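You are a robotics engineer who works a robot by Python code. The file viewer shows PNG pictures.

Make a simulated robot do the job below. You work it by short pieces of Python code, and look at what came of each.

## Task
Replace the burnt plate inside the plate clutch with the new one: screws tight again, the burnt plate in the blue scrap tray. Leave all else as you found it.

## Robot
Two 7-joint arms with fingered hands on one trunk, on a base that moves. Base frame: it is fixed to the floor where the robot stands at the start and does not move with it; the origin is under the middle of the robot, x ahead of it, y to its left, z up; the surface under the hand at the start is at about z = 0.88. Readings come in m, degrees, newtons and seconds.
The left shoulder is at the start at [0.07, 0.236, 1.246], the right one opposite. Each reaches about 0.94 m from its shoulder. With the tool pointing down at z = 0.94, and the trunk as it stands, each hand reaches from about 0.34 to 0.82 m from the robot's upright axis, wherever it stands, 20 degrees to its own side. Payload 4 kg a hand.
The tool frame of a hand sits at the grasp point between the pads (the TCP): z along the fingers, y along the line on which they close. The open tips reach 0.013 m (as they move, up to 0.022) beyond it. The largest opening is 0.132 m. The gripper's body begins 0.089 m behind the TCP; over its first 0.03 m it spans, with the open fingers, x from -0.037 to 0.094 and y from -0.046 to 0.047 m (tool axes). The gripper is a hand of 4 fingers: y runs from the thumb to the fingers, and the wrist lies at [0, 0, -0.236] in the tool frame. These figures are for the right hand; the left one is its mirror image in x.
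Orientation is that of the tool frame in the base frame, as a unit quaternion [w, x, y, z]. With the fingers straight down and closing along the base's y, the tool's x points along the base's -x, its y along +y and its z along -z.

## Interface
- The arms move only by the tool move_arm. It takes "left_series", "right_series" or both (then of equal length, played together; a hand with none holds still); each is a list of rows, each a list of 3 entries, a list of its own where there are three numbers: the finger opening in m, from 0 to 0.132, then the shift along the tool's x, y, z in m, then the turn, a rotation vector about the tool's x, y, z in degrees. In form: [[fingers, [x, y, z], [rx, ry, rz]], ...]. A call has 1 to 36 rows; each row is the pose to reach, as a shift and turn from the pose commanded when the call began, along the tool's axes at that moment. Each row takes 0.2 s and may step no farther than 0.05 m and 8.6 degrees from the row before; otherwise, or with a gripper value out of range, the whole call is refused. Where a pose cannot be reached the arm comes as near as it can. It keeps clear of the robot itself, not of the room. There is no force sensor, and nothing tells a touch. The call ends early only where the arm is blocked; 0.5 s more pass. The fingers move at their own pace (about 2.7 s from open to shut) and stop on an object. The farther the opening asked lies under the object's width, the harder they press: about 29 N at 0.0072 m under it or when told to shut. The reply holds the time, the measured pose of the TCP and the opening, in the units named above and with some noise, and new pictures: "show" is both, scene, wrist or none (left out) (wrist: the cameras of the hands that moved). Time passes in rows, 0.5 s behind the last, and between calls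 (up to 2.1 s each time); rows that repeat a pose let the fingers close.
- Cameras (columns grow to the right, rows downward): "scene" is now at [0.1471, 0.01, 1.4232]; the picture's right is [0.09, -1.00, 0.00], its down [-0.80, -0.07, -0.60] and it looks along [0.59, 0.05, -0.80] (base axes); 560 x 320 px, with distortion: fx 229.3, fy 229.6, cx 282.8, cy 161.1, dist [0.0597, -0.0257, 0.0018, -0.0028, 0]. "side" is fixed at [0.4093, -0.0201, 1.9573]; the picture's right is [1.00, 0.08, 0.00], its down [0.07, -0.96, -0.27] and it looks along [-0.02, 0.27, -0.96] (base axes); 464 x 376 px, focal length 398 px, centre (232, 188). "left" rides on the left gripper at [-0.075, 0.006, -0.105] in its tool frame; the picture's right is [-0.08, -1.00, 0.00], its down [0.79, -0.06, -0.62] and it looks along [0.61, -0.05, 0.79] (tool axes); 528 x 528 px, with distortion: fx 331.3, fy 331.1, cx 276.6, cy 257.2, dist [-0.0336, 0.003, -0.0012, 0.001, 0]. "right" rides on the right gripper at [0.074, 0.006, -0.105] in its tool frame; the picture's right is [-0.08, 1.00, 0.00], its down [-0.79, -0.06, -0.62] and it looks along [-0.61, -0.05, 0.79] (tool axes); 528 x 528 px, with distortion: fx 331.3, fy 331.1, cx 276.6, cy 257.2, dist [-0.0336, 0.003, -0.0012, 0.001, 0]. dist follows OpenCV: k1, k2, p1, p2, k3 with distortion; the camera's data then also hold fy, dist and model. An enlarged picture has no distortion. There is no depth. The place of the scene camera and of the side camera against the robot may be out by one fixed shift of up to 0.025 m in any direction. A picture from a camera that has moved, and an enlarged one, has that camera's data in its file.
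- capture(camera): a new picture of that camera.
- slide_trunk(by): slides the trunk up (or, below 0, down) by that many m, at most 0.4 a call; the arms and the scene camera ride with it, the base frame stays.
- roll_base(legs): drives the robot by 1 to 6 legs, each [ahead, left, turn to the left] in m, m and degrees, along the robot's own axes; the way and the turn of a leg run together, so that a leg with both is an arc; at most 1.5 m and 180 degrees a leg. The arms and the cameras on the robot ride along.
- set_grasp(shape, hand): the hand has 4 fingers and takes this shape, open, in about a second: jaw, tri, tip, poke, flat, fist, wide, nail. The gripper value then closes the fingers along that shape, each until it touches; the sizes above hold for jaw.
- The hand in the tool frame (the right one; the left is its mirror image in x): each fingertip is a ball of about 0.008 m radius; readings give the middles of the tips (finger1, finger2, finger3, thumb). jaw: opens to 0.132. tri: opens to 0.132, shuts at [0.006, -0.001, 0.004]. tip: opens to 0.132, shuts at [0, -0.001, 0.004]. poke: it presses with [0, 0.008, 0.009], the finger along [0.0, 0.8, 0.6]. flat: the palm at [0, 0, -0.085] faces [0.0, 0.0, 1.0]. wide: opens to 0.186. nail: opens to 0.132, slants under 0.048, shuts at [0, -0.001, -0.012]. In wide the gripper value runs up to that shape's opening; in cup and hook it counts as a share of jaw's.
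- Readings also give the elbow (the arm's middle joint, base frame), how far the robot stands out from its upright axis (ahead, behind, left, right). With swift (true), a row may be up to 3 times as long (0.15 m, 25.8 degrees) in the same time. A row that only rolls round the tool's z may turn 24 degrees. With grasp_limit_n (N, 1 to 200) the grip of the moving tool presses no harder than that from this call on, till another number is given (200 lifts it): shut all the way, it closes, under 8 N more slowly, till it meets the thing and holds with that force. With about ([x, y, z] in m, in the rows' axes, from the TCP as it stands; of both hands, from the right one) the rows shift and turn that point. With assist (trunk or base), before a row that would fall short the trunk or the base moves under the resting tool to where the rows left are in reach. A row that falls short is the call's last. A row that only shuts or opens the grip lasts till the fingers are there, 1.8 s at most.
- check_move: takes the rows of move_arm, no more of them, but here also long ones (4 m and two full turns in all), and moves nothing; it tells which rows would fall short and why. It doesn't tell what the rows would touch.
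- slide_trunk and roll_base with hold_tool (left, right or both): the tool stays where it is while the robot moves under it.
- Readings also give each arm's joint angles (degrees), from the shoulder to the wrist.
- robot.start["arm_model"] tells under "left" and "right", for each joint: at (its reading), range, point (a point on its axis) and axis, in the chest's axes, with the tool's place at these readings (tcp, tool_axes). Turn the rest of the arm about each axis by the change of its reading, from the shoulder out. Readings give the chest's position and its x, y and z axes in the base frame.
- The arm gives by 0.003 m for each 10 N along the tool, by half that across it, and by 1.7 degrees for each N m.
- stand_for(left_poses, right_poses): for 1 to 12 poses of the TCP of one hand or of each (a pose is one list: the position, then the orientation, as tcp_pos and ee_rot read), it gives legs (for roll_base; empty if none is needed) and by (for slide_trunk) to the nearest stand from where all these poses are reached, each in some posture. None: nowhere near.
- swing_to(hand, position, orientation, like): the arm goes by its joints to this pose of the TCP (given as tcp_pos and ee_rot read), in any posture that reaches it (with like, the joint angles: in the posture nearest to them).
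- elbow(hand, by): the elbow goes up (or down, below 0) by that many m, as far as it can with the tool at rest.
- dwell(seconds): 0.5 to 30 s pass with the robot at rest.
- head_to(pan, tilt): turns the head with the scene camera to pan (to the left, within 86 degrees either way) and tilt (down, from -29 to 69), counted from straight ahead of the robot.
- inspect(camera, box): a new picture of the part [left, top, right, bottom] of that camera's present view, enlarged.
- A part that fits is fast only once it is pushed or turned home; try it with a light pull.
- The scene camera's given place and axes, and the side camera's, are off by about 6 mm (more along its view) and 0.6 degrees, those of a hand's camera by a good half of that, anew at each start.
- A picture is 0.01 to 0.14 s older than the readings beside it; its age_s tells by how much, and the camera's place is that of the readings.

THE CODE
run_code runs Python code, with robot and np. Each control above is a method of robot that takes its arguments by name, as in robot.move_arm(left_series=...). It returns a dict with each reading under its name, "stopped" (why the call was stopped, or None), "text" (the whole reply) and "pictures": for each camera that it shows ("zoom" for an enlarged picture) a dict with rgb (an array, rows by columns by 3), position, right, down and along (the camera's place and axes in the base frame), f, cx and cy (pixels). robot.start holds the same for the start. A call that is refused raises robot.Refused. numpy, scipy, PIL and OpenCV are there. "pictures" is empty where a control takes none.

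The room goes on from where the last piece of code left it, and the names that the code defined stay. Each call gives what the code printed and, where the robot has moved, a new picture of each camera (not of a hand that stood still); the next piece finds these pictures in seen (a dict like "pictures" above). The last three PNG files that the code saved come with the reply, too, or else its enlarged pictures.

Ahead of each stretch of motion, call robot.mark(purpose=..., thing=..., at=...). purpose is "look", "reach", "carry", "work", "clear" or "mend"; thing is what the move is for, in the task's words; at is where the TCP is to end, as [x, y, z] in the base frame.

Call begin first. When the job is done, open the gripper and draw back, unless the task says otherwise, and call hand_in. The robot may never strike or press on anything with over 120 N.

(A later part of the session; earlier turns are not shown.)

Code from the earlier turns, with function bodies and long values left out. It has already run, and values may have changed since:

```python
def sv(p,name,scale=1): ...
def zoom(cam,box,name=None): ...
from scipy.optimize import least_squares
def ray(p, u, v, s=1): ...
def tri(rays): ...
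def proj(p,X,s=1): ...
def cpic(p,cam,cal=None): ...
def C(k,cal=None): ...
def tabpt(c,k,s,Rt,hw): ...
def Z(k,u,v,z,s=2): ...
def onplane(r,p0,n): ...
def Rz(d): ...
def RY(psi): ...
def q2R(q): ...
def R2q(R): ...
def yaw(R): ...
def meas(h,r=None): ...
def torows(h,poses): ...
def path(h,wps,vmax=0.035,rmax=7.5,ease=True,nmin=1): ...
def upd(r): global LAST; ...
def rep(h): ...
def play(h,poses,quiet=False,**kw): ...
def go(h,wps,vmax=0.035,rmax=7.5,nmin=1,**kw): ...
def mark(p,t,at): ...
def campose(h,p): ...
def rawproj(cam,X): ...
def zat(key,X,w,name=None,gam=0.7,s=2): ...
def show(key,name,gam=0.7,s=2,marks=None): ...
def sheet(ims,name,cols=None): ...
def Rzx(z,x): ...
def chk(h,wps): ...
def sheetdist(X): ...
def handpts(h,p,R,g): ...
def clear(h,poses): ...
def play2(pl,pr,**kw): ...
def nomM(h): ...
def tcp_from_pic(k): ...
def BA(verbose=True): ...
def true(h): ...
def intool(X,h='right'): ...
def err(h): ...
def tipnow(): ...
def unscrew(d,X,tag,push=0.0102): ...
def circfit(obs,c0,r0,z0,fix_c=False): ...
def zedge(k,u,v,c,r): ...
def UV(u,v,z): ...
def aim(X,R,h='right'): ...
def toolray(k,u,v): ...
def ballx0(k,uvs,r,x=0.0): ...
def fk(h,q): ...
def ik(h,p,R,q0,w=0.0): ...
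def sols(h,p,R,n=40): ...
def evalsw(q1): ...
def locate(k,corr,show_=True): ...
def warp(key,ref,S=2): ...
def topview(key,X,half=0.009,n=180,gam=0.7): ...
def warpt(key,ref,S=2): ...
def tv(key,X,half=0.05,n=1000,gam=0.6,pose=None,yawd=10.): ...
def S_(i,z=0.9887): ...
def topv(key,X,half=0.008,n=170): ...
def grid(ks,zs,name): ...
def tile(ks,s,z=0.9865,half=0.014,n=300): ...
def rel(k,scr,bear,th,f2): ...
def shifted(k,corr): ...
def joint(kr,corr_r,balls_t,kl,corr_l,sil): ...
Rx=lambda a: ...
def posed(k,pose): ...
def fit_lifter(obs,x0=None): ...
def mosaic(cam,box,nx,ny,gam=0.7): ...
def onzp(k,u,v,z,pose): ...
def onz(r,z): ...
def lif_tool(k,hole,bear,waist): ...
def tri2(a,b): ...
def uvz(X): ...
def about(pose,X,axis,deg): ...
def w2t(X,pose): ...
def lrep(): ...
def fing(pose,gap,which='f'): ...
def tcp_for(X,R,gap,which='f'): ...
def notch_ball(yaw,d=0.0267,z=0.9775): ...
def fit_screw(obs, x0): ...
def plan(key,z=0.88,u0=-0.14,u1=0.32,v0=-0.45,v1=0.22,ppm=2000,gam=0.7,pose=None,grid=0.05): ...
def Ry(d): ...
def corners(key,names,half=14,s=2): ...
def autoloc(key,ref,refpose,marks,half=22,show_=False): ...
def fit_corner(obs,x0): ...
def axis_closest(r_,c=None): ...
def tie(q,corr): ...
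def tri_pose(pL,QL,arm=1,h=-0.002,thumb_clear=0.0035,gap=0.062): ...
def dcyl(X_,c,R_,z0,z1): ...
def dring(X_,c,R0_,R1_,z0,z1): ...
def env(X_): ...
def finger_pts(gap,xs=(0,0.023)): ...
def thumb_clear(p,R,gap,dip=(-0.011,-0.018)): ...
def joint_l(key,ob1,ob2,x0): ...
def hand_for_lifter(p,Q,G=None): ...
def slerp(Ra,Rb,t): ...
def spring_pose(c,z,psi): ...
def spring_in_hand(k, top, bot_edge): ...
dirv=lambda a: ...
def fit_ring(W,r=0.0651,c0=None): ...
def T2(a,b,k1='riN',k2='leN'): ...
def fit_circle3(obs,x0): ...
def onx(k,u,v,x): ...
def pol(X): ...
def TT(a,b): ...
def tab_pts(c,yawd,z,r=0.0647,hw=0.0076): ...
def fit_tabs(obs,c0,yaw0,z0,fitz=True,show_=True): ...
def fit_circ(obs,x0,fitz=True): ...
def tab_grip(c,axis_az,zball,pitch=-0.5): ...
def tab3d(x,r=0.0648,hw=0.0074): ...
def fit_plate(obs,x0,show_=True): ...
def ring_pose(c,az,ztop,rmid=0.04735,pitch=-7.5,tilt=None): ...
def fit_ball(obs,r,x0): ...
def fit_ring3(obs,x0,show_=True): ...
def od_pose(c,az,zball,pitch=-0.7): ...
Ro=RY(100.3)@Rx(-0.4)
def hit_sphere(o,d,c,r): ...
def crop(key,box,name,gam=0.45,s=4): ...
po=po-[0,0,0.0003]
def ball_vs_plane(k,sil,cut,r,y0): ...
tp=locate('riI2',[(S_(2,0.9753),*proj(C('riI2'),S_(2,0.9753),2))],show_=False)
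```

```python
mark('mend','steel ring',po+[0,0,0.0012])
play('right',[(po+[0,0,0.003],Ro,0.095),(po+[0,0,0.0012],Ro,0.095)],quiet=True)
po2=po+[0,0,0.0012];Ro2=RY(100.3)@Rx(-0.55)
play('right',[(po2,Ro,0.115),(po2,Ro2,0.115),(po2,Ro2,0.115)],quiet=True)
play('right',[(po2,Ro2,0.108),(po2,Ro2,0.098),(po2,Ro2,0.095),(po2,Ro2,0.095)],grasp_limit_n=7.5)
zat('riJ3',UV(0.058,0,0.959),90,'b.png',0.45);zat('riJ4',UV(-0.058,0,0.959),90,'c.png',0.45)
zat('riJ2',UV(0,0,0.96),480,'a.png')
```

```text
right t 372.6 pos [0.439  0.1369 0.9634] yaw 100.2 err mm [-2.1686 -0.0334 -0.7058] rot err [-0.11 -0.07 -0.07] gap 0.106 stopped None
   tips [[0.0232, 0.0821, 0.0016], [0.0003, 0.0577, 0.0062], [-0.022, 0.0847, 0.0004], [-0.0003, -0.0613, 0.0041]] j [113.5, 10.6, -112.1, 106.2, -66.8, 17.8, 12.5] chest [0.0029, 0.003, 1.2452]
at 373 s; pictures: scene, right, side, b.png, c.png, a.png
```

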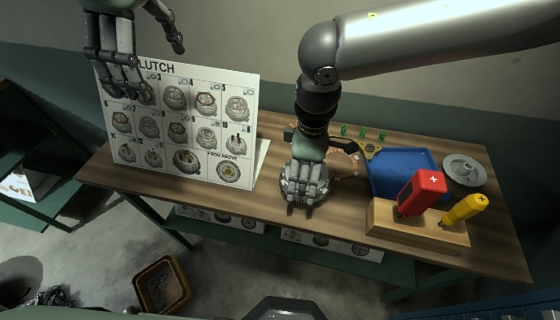

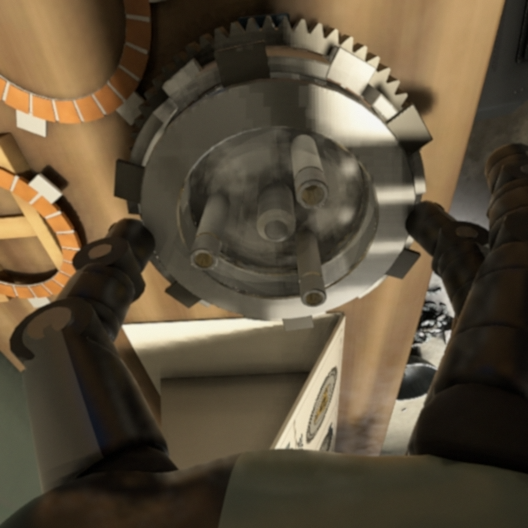

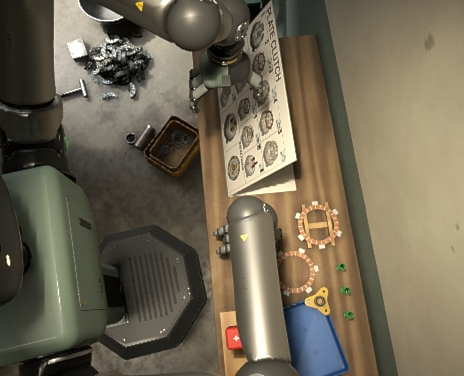

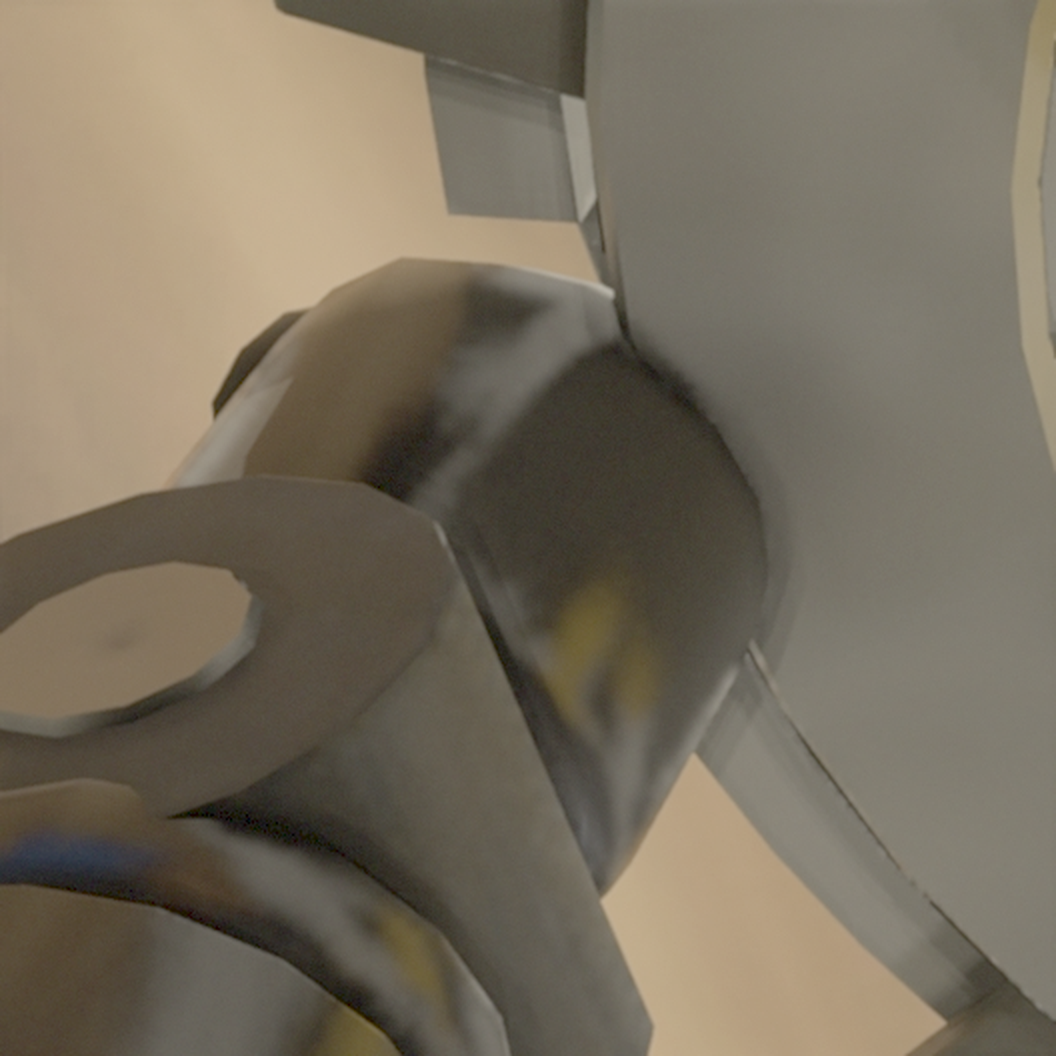

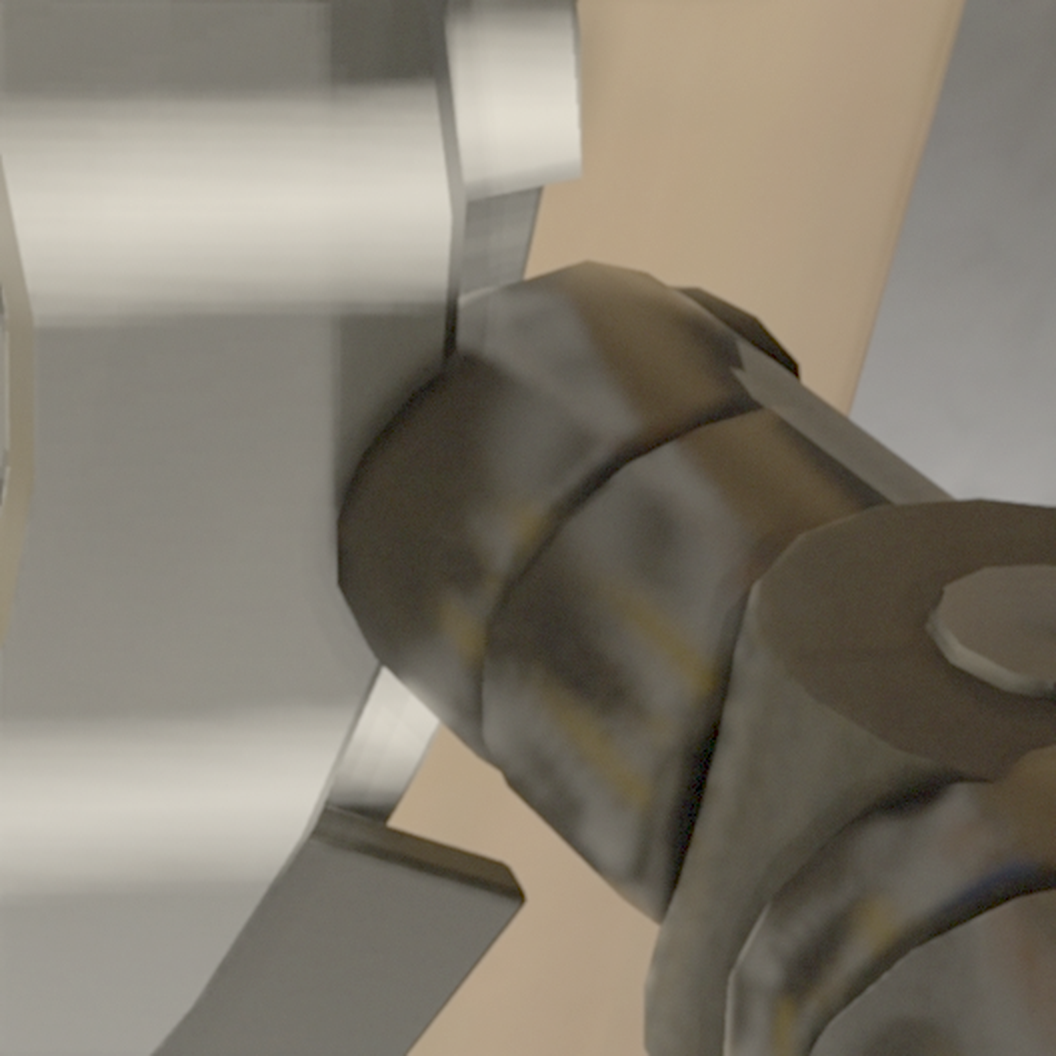

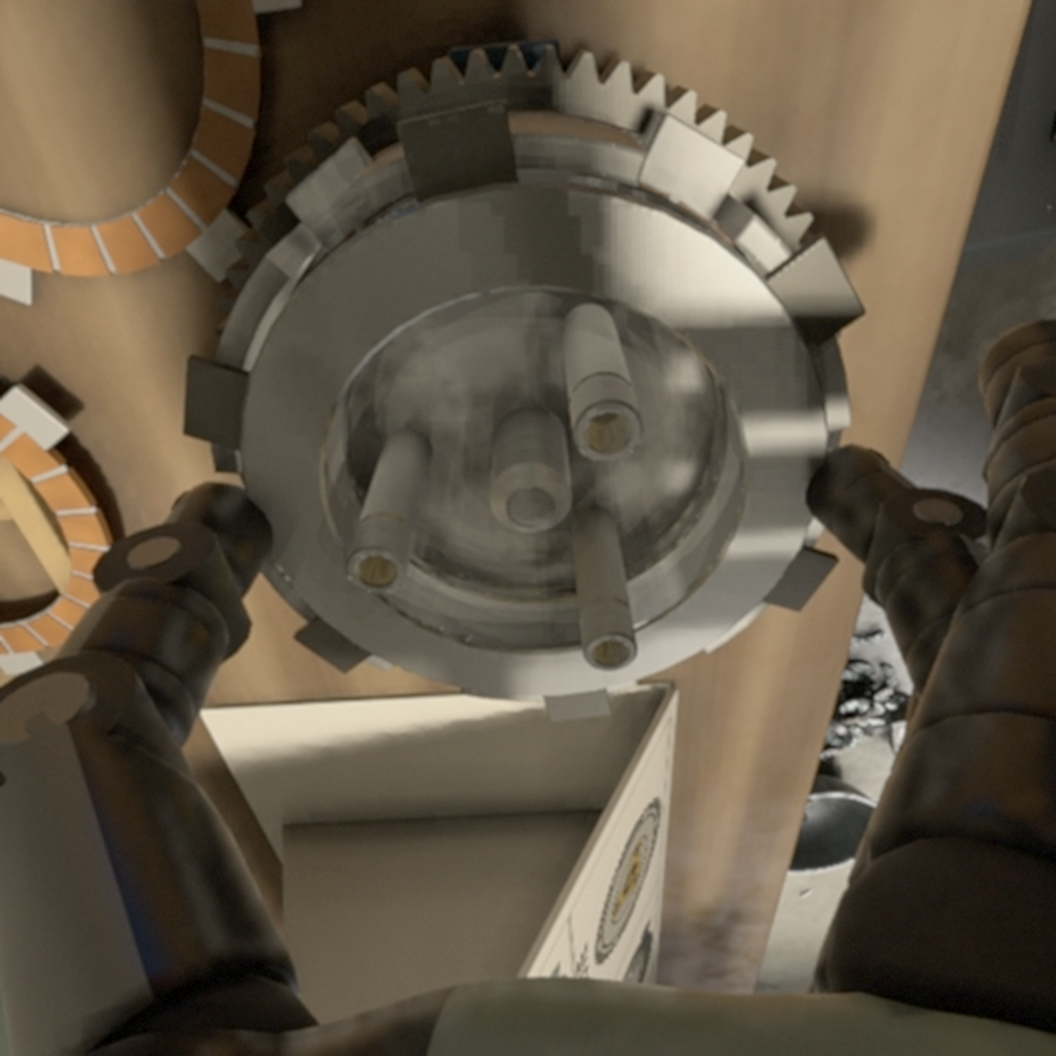

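```python
ball_vs_plane('riJ3',[(402,258),(520,270),(612,292),(322,298),(748,650)],[(636,352),(712,420),(758,500),(767,580)],0.0093,-0.061)
ball_vs_plane('riJ4',[(587,261),(460,296),(650,275),(380,660)],[(446,368),(380,435),(339,520),(339,582)],0.0082,0.059)
tp=locate('riJ2',[(S_(2,0.9753),606,430),(S_(0,0.9753),377,569),(S_(1,0.9753),610,651)])
print('steel top in tool',w2t(UV(0.055,0,0.9584),tp)*1000,w2t(UV(-0.055,0,0.9584),tp)*1000)
```

```text
ball y,z [-60.7   4.1] ring top z 4.9 centre below top by -0.8 [ 0.41 -0.26 -0.1   0.2   0.28  0.   -0.01  0.    0.04]
ball y,z [58.1  5.2] ring top z 4.9 centre below top by 0.3 [ 0.08  0.06 -0.22 -0.07  0.01 -0.01  0.02 -0.05]
locate: shift mm [-0.0693  0.4322  1.1541] yaw -0.39 res [ 0.5  0.5 -0.5 -0.   0.  -0.6]
steel top in tool [ -0.3473 -56.5164   5.9136] [-0.0419 53.4784  6.941 ]
at 373 s; pictures: none, as the robot has not moved
```

```python
po3=po2-[0,0,0.0009];Ro3=RY(100.3)@Rx(-1.05)
play('right',[(po3,Ro3,0.095),(po3,Ro3,0.095)],grasp_limit_n=10)
zat('riK3',UV(0.058,0,0.959),90,'b.png',0.45);zat('riK4',UV(-0.058,0,0.959),90,'c.png',0.45)
```

```text
right t 373.2 pos [0.4386 0.1365 0.9644] yaw 100.2 err mm [-2.5686 -0.4334  1.1942] rot err [-0.11 -0.49 -0.07] gap 0.1094 stopped None
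   tips [[0.0231, 0.0782, 0.004], [0.0003, 0.0577, 0.0062], [-0.0234, 0.078, 0.0028], [-0.0003, -0.0613, 0.0041]] j [113.5, 10.7, -112.1, 106.3, -66.8, 17.8, 12.6] chest [0.0029, 0.003, 1.2452]
at 373 s; pictures: scene, right, side, b.png, c.png
```

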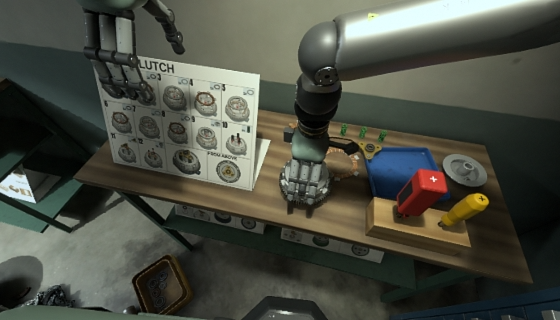

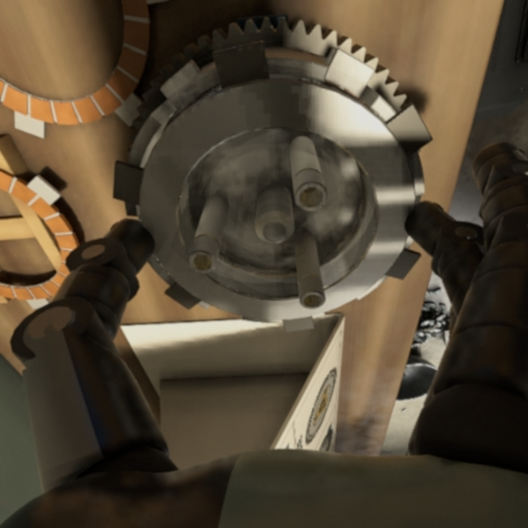

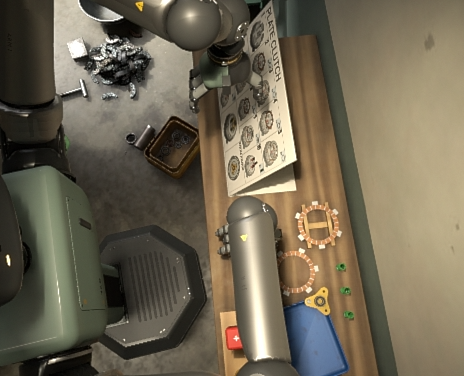

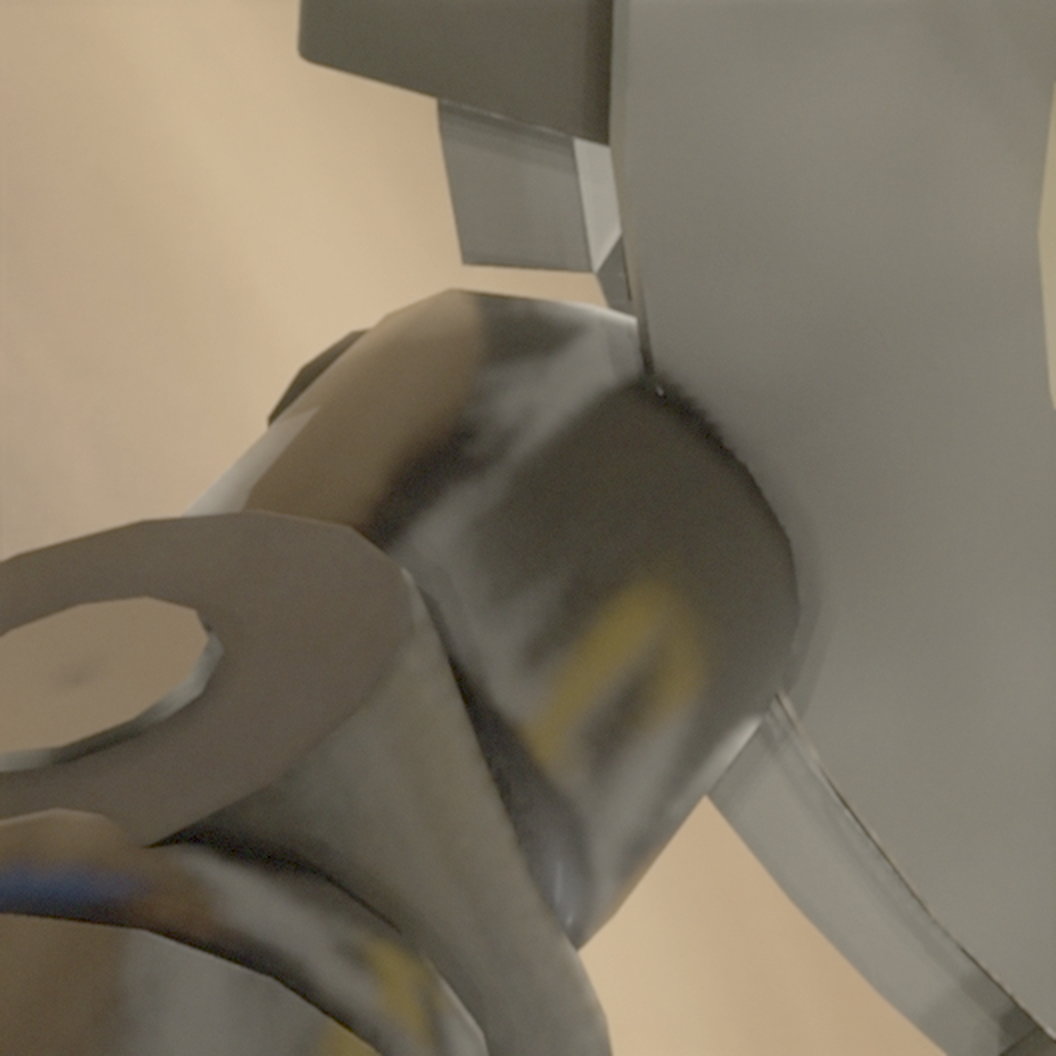

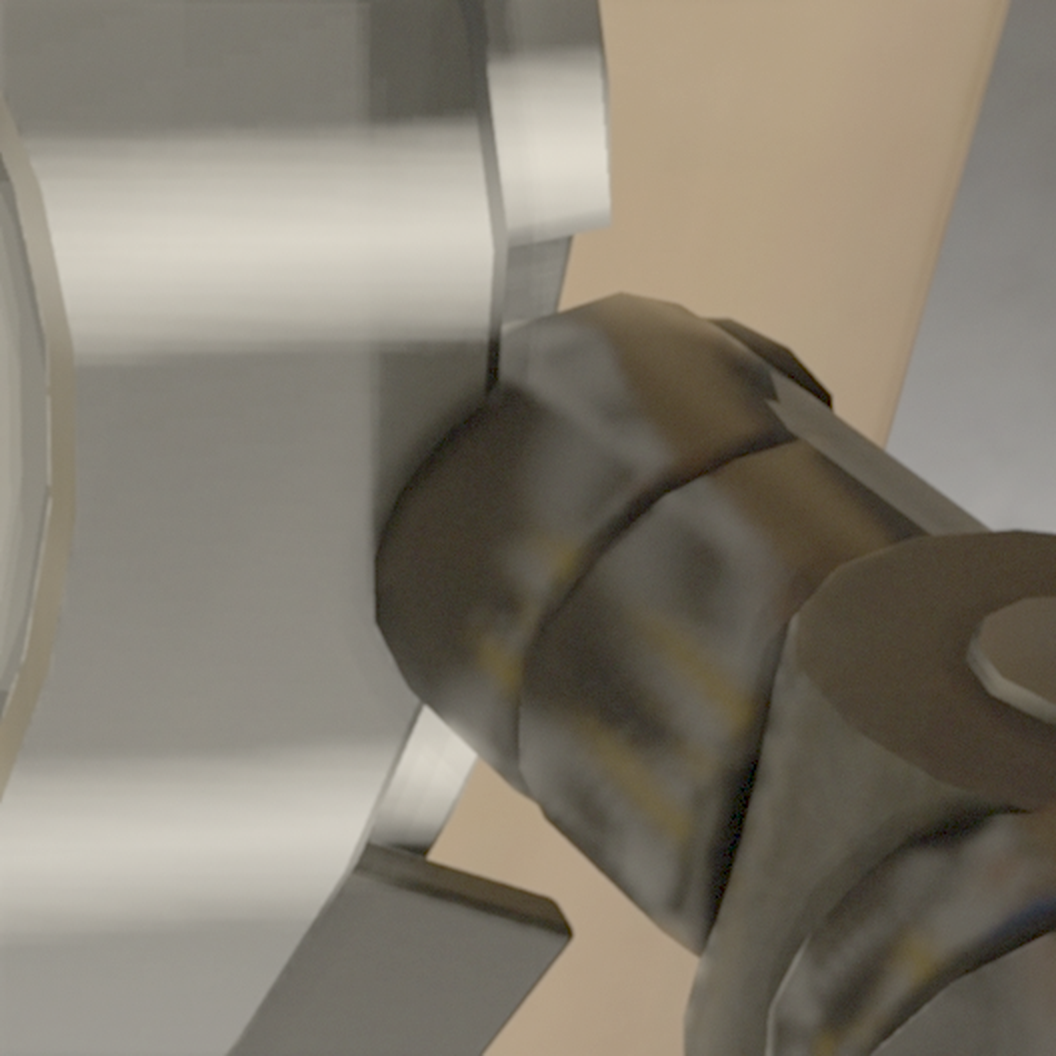

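```python
print(ball_vs_plane('riK3',[(452,289),(560,301),(636,318),(370,330),(775,700)],[(662,396),(738,460),(788,540),(800,615)],0.0093,-0.061))
print(ball_vs_plane('riK4',[(620,293),(500,325),(683,305),(420,700)],[(486,400),(418,470),(376,555),(376,617)],0.0082,0.059))
mark('carry','steel ring',np.r_[0.62,0.2,0.905])
Ro4=RY(100.3)@Rx(-0.7)
play('right',[(po2+[0,0,dz],Ro4,0.095) for dz in (0.0015,0.004,0.007)])
zat('riL2',UV(0,0,0.965),480)
zat('leL2',UV(-0.0,0,0.96),130,'a.png')
zat('riL3',UV(0.058,0,0.966),90,'b.png',0.45);zat('riL4',UV(-0.058,0,0.966),90,'c.png',0.45)
```

```text
ball y,z [-60.5   3.8] ring top z 3.6 centre below top by 0.1 [ 0.39 -0.19 -0.09  0.08  0.22 -0.    0.    0.01 -0.  ]
[-0.0605  0.0038  0.0036]
ball y,z [57.8  5.2] ring top z 4.6 centre below top by 0.5 [ 0.07  0.05 -0.18 -0.02  0.05 -0.04  0.02 -0.06]
[0.0578 0.0052 0.0046]
right t 374.2 pos [0.4396 0.1364 0.9734] yaw 100.2 err mm [-1.5686 -0.5334  2.2942] rot err [-0.07 -0.38 -0.07] gap 0.1028 stopped None
   tips [[0.0231, 0.0782, 0.004], [-0.0006, 0.0495, 0.0074], [-0.0233, 0.0778, 0.0048], [-0.0008, -0.0565, 0.0041]] j [114.2, 10.9, -111.6, 106.5, -67.2, 18.4, 12.6] chest [0.0026, 0.003, 1.2452]
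at 374 s; pictures: scene, right, side, a.png, b.png, c.png
```

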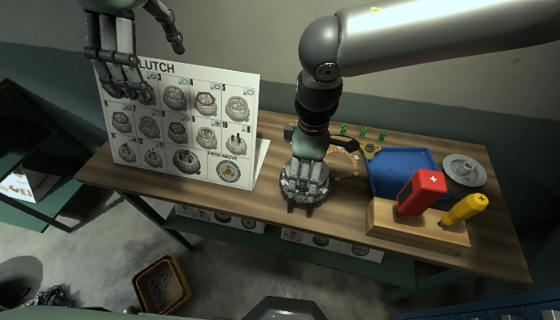

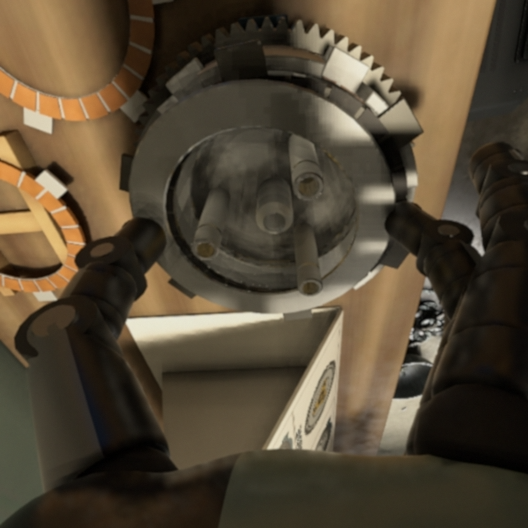

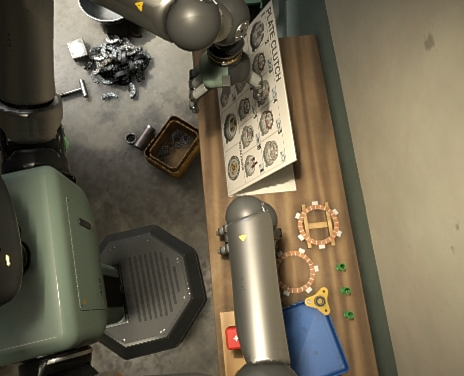

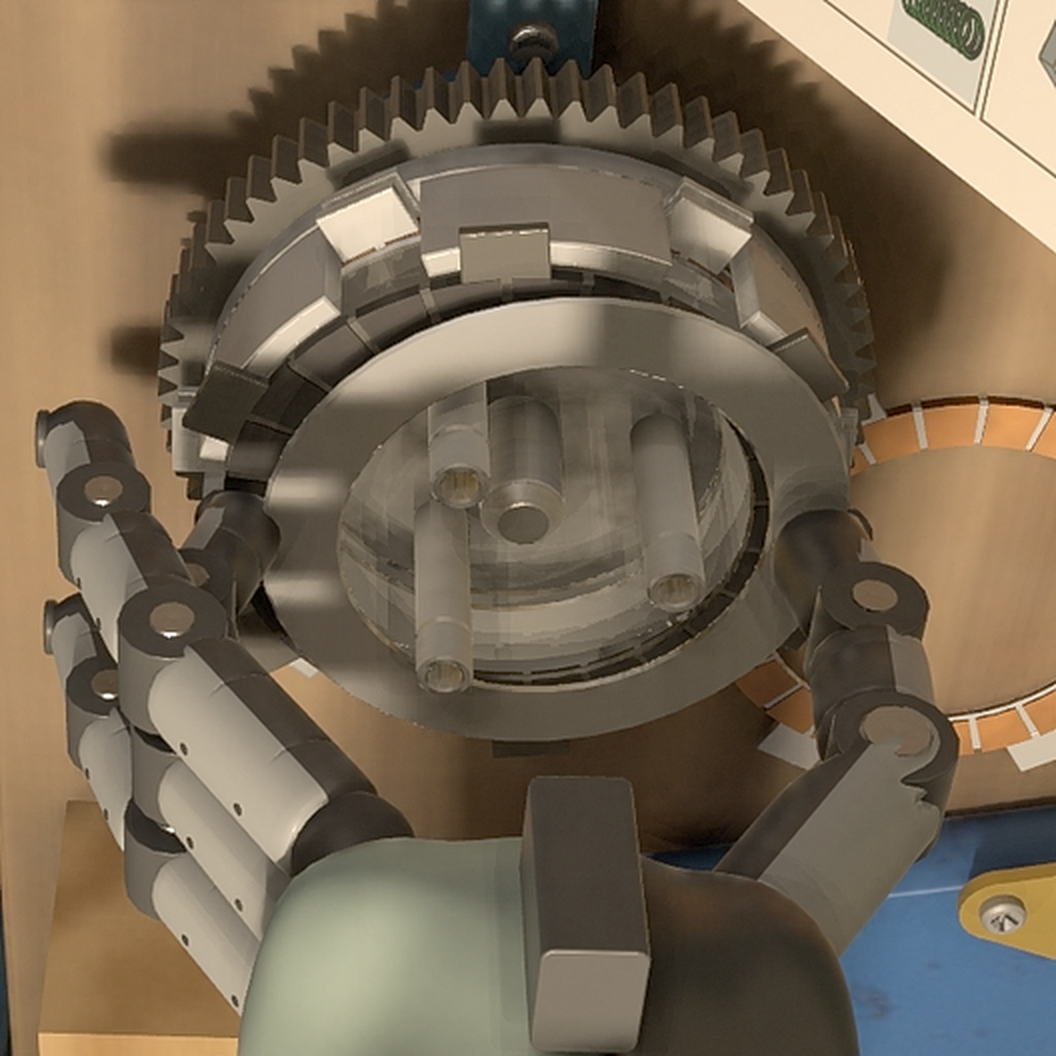

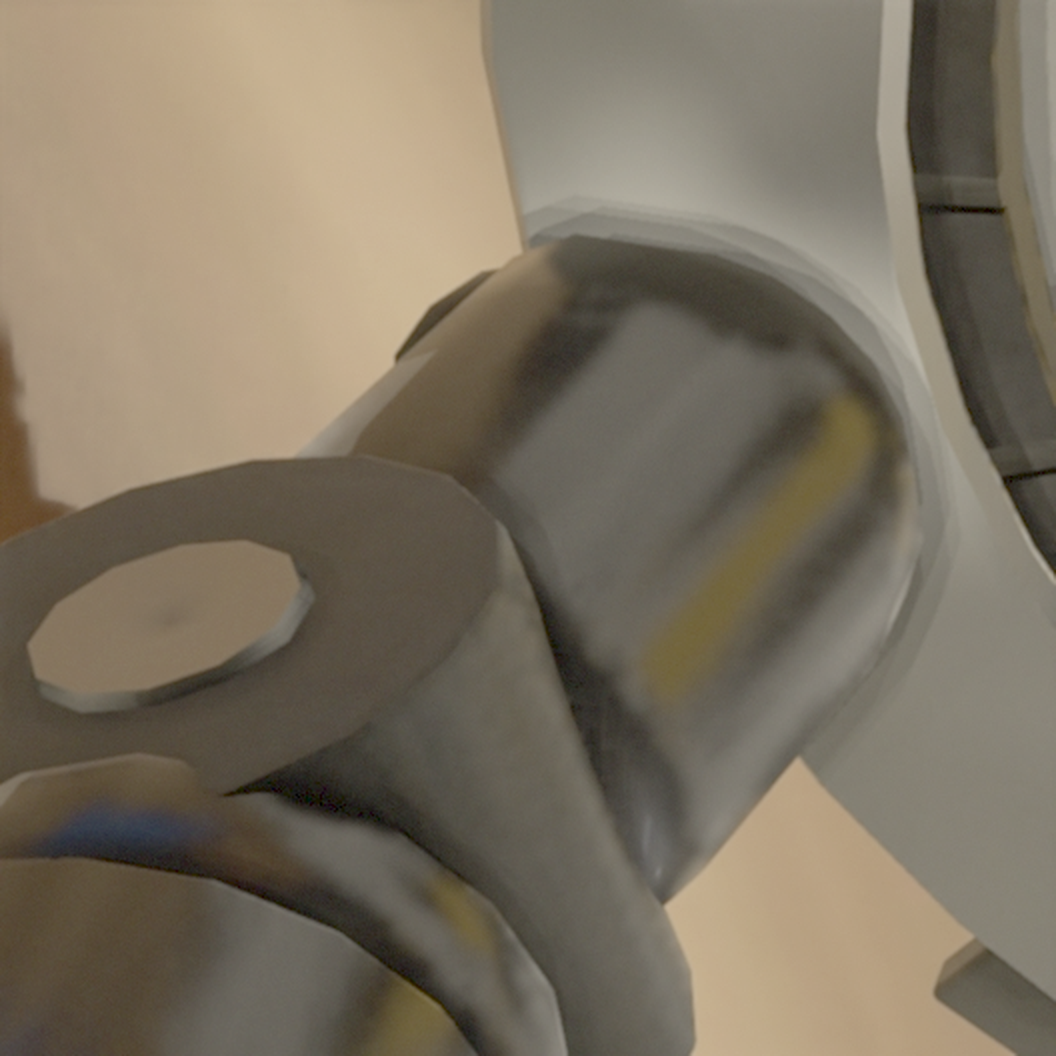

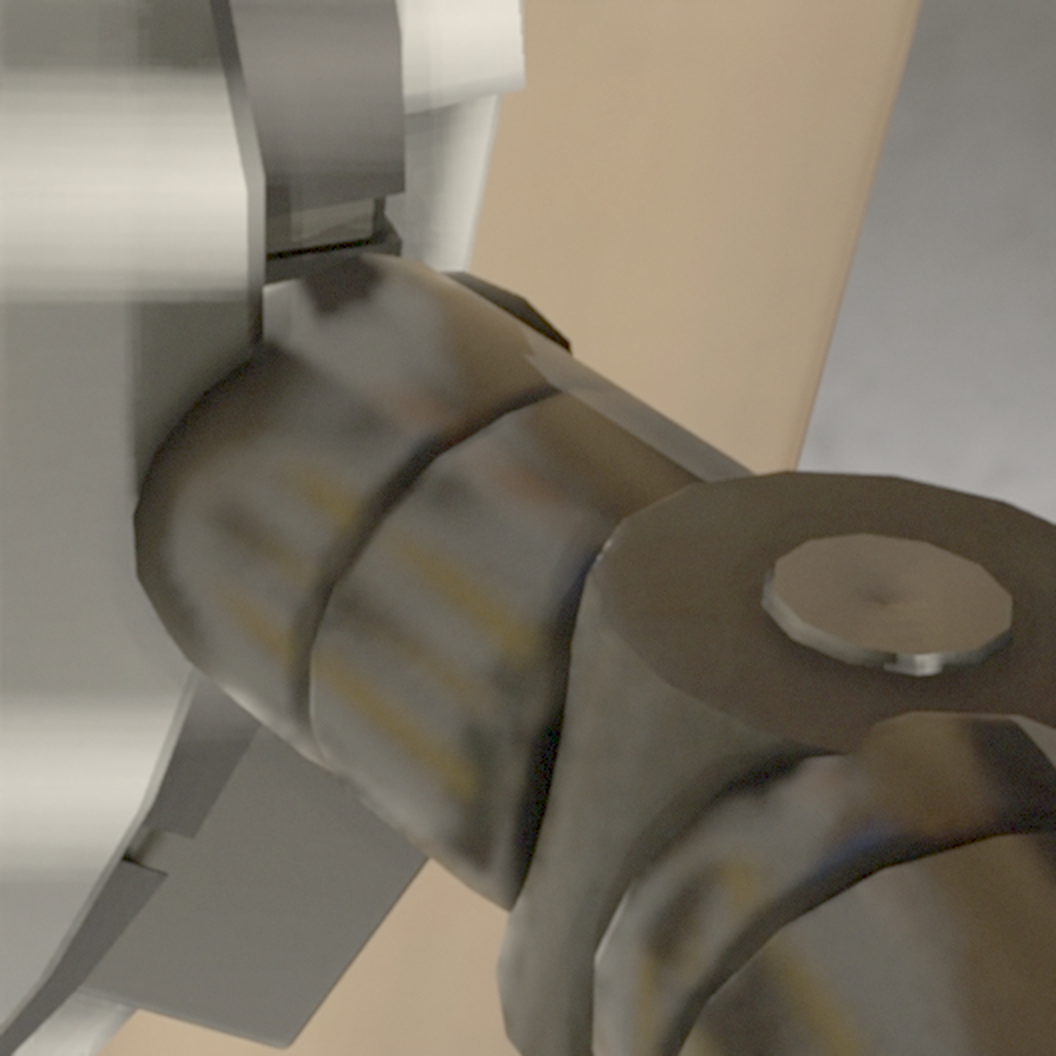

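```python
print(ball_vs_plane('riL4',[(380,255),(268,288),(440,272),(190,660)],[(252,355),(180,420),(137,505),(137,565)],0.0082,0.050))
po5=po+[0,0,0.0005];Ro5=RY(100.3)@Rx(-0.9)
mark('mend','steel ring',po5)
play('right',[(po5+[0,0,0.008],Ro5,0.128),(po5+[0,0,0.008],Ro5,0.128),(po5+[0,0,0.004],Ro5,0.128),(po5+[0,0,0.001],Ro5,0.128),(po5,Ro5,0.128)],quiet=True)
play('right',[(po5,Ro5,0.118),(po5,Ro5,0.108),(po5,Ro5,0.098),(po5,Ro5,0.095),(po5,Ro5,0.095)],grasp_limit_n=7.5)
zat('riM3',UV(0.058,0,0.959),90,'b.png',0.45);zat('riM4',UV(-0.058,0,0.959),90,'c.png',0.45)
zat('riM2',UV(0,0,0.96),480,'a.png')
```

```text
ball y,z [50.2  5.6] ring top z 5.3 centre below top by 0.3 [ 0.15  0.01 -0.27 -0.14 -0.07  0.03  0.09 -0.03]
[0.0502 0.0056 0.0053]
right t 377.9 pos [0.4396 0.1365 0.9647] yaw 100.1 err mm [-1.5686 -0.4334  1.2942] rot err [-0.07 -0.09 -0.16] gap 0.1082 stopped None
   tips [[0.0232, 0.0823, 0.0013], [-0.0001, 0.0575, 0.0061], [-0.0236, 0.0827, 0.0025], [0.0004, -0.0617, 0.0034]] j [113.4, 10.7, -112.0, 106.2, -66.9, 17.8, 12.4] chest [0.003, 0.003, 1.2452]
at 378 s; pictures: scene, right, side, b.png, c.png, a.png
```

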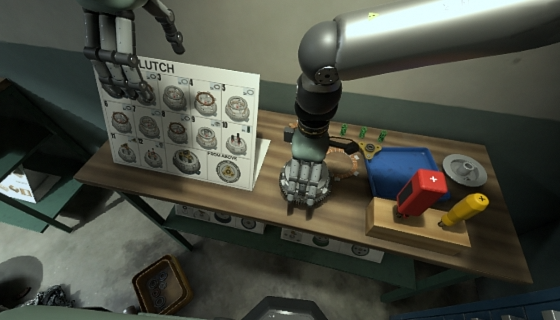

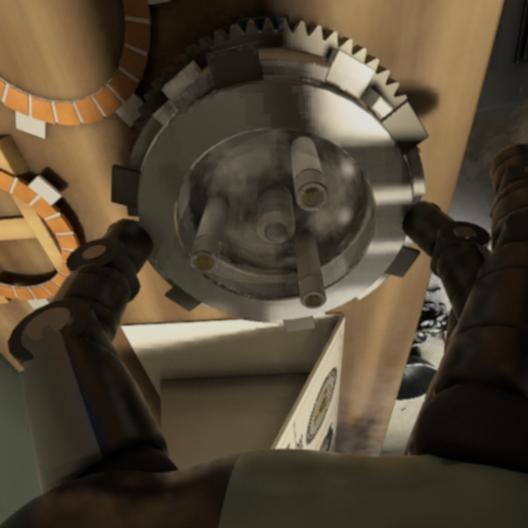

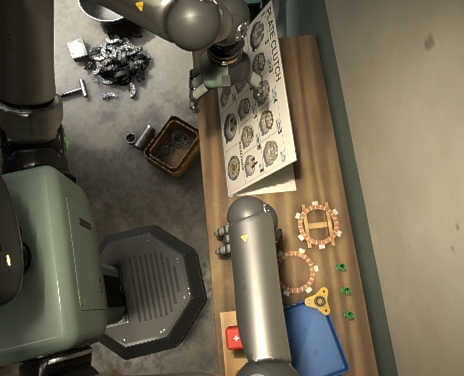

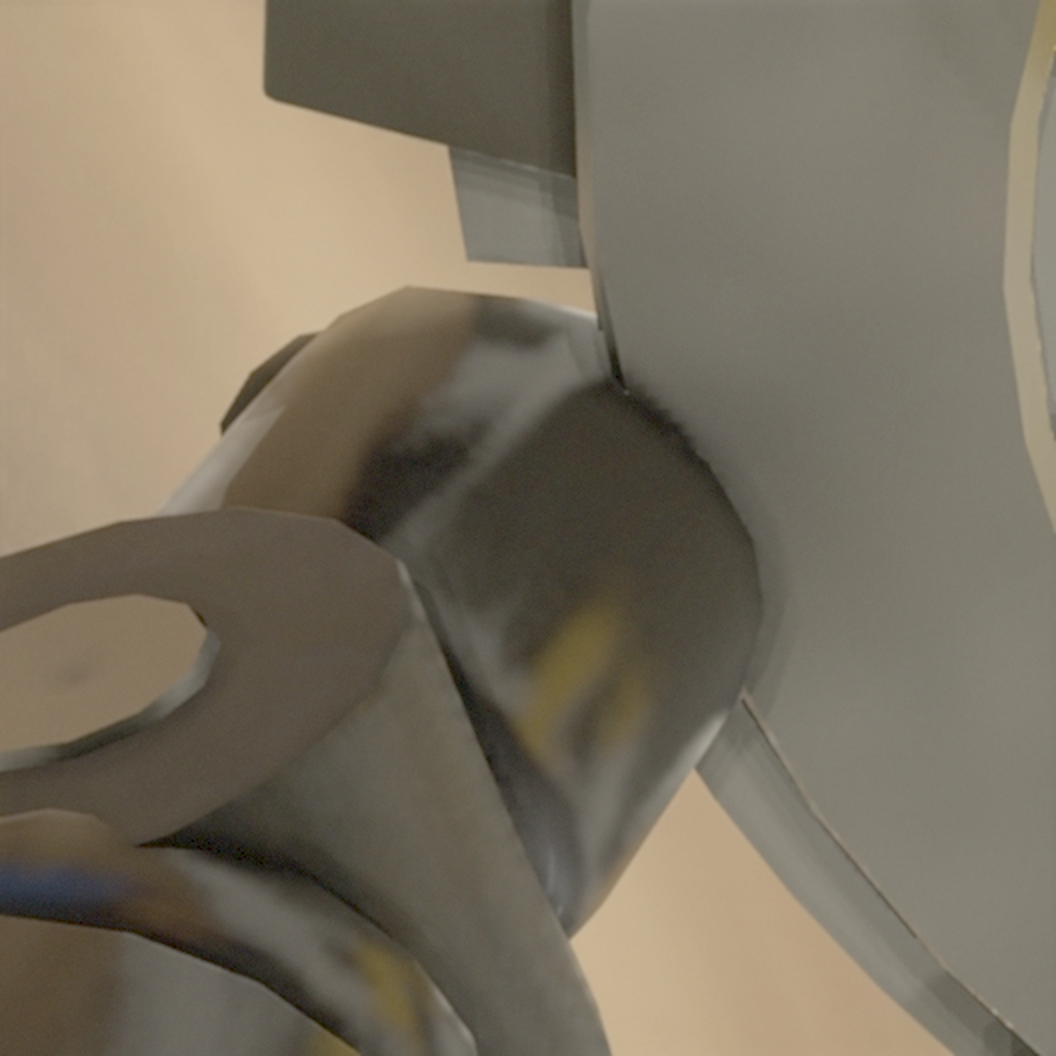

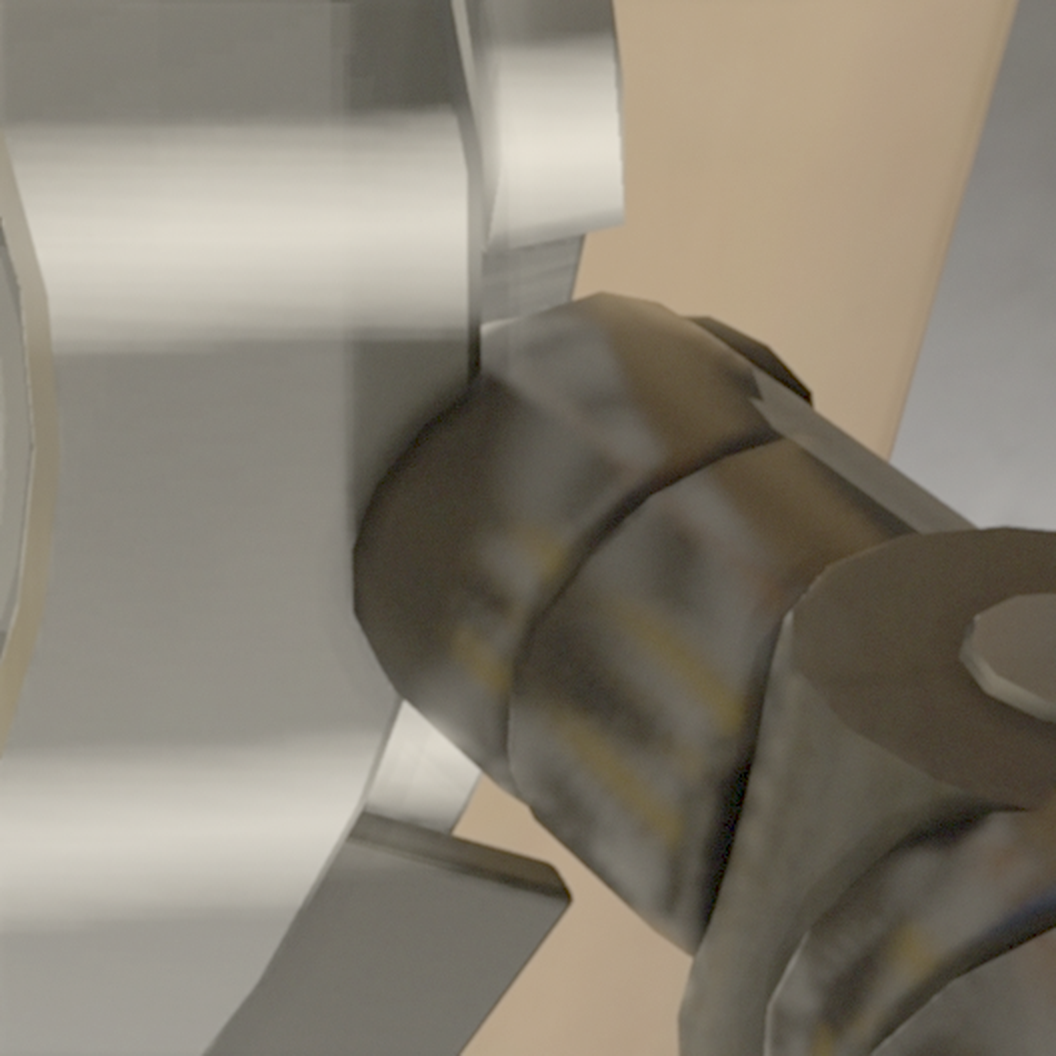

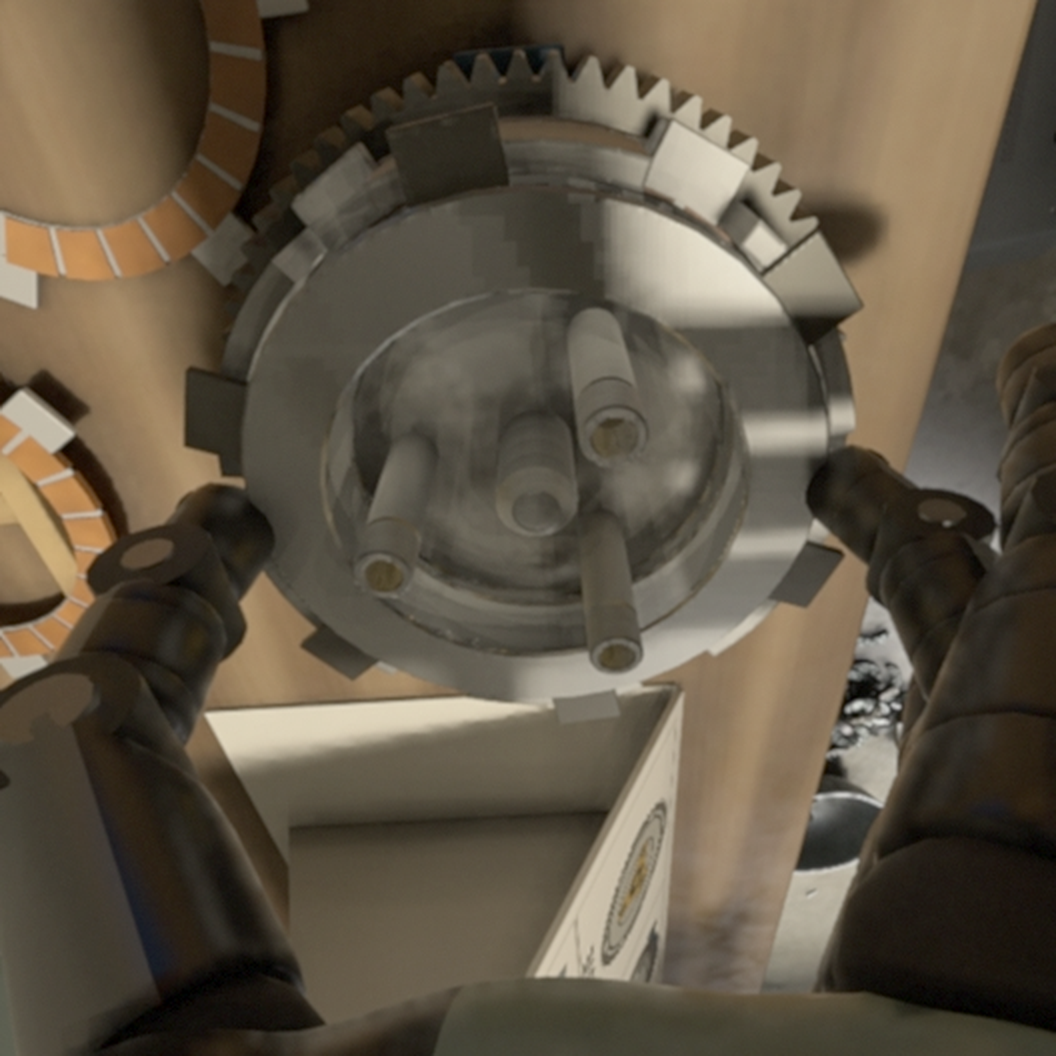

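```python
ball_vs_plane('riM3',[(408,286),(520,298),(596,316),(325,328),(740,697)],[(627,394),(703,460),(752,540),(763,612)],0.0093,-0.061)
ball_vs_plane('riM4',[(600,292),(482,324),(662,304),(400,695)],[(468,393),(398,462),(355,550),(355,610)],0.0082,0.059)
tp=locate('riM2',[(S_(2,0.9753),615,435),(S_(0,0.9753),386,575),(S_(1,0.9753),616,655)])
print('steel top in tool',w2t(UV(0.055,0,0.9584),tp)*1000,w2t(UV(-0.055,0,0.9584),tp)*1000)
```

```text
ball y,z [-61.4   3.7] ring top z 3.6 centre below top by 0.0 [ 0.44 -0.19 -0.14  0.16  0.29  0.   -0.01  0.01  0.01]
ball y,z [57.   5.1] ring top z 4.8 centre below top by 0.2 [ 0.07  0.05 -0.19 -0.05  0.02 -0.02  0.02 -0.05]
locate: shift mm [ 1.3653 -0.3088 -0.5808] yaw -0.3 res [-0.   1.5 -1.2 -1.2  1.4 -0.7]
steel top in tool [ -1.0142 -56.3855   5.3997] [-0.9952 53.6047  6.8727]
at 378 s; pictures: none, as the robot has not moved
```

```python
po6=po5-[0,0,0.0011];Ro6=RY(100.3)@Rx(-1.6)
play('right',[(po6,Ro6,0.095),(po6,Ro6,0.095)],grasp_limit_n=7.5)
zat('riN3',UV(0.058,0,0.959),90,'b.png',0.45);zat('riN4',UV(-0.058,0,0.959),90,'c.png',0.45)
```

```text
right t 378.6 pos [0.4395 0.1363 0.9633] yaw 100.2 err mm [-1.6686 -0.6334  0.9942] rot err [ 0.14  0.04 -0.07] gap 0.1086 stopped None
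   tips [[0.0224, 0.0782, 0.0029], [-0.0001, 0.0575, 0.0061], [-0.0224, 0.0804, 0.0031], [0.0004, -0.0617, 0.0034]] j [113.0, 11.0, -112.0, 105.5, -66.8, 18.7, 11.6] chest [0.003, 0.0028, 1.2452]
at 379 s; pictures: scene, side, b.png, c.png
```

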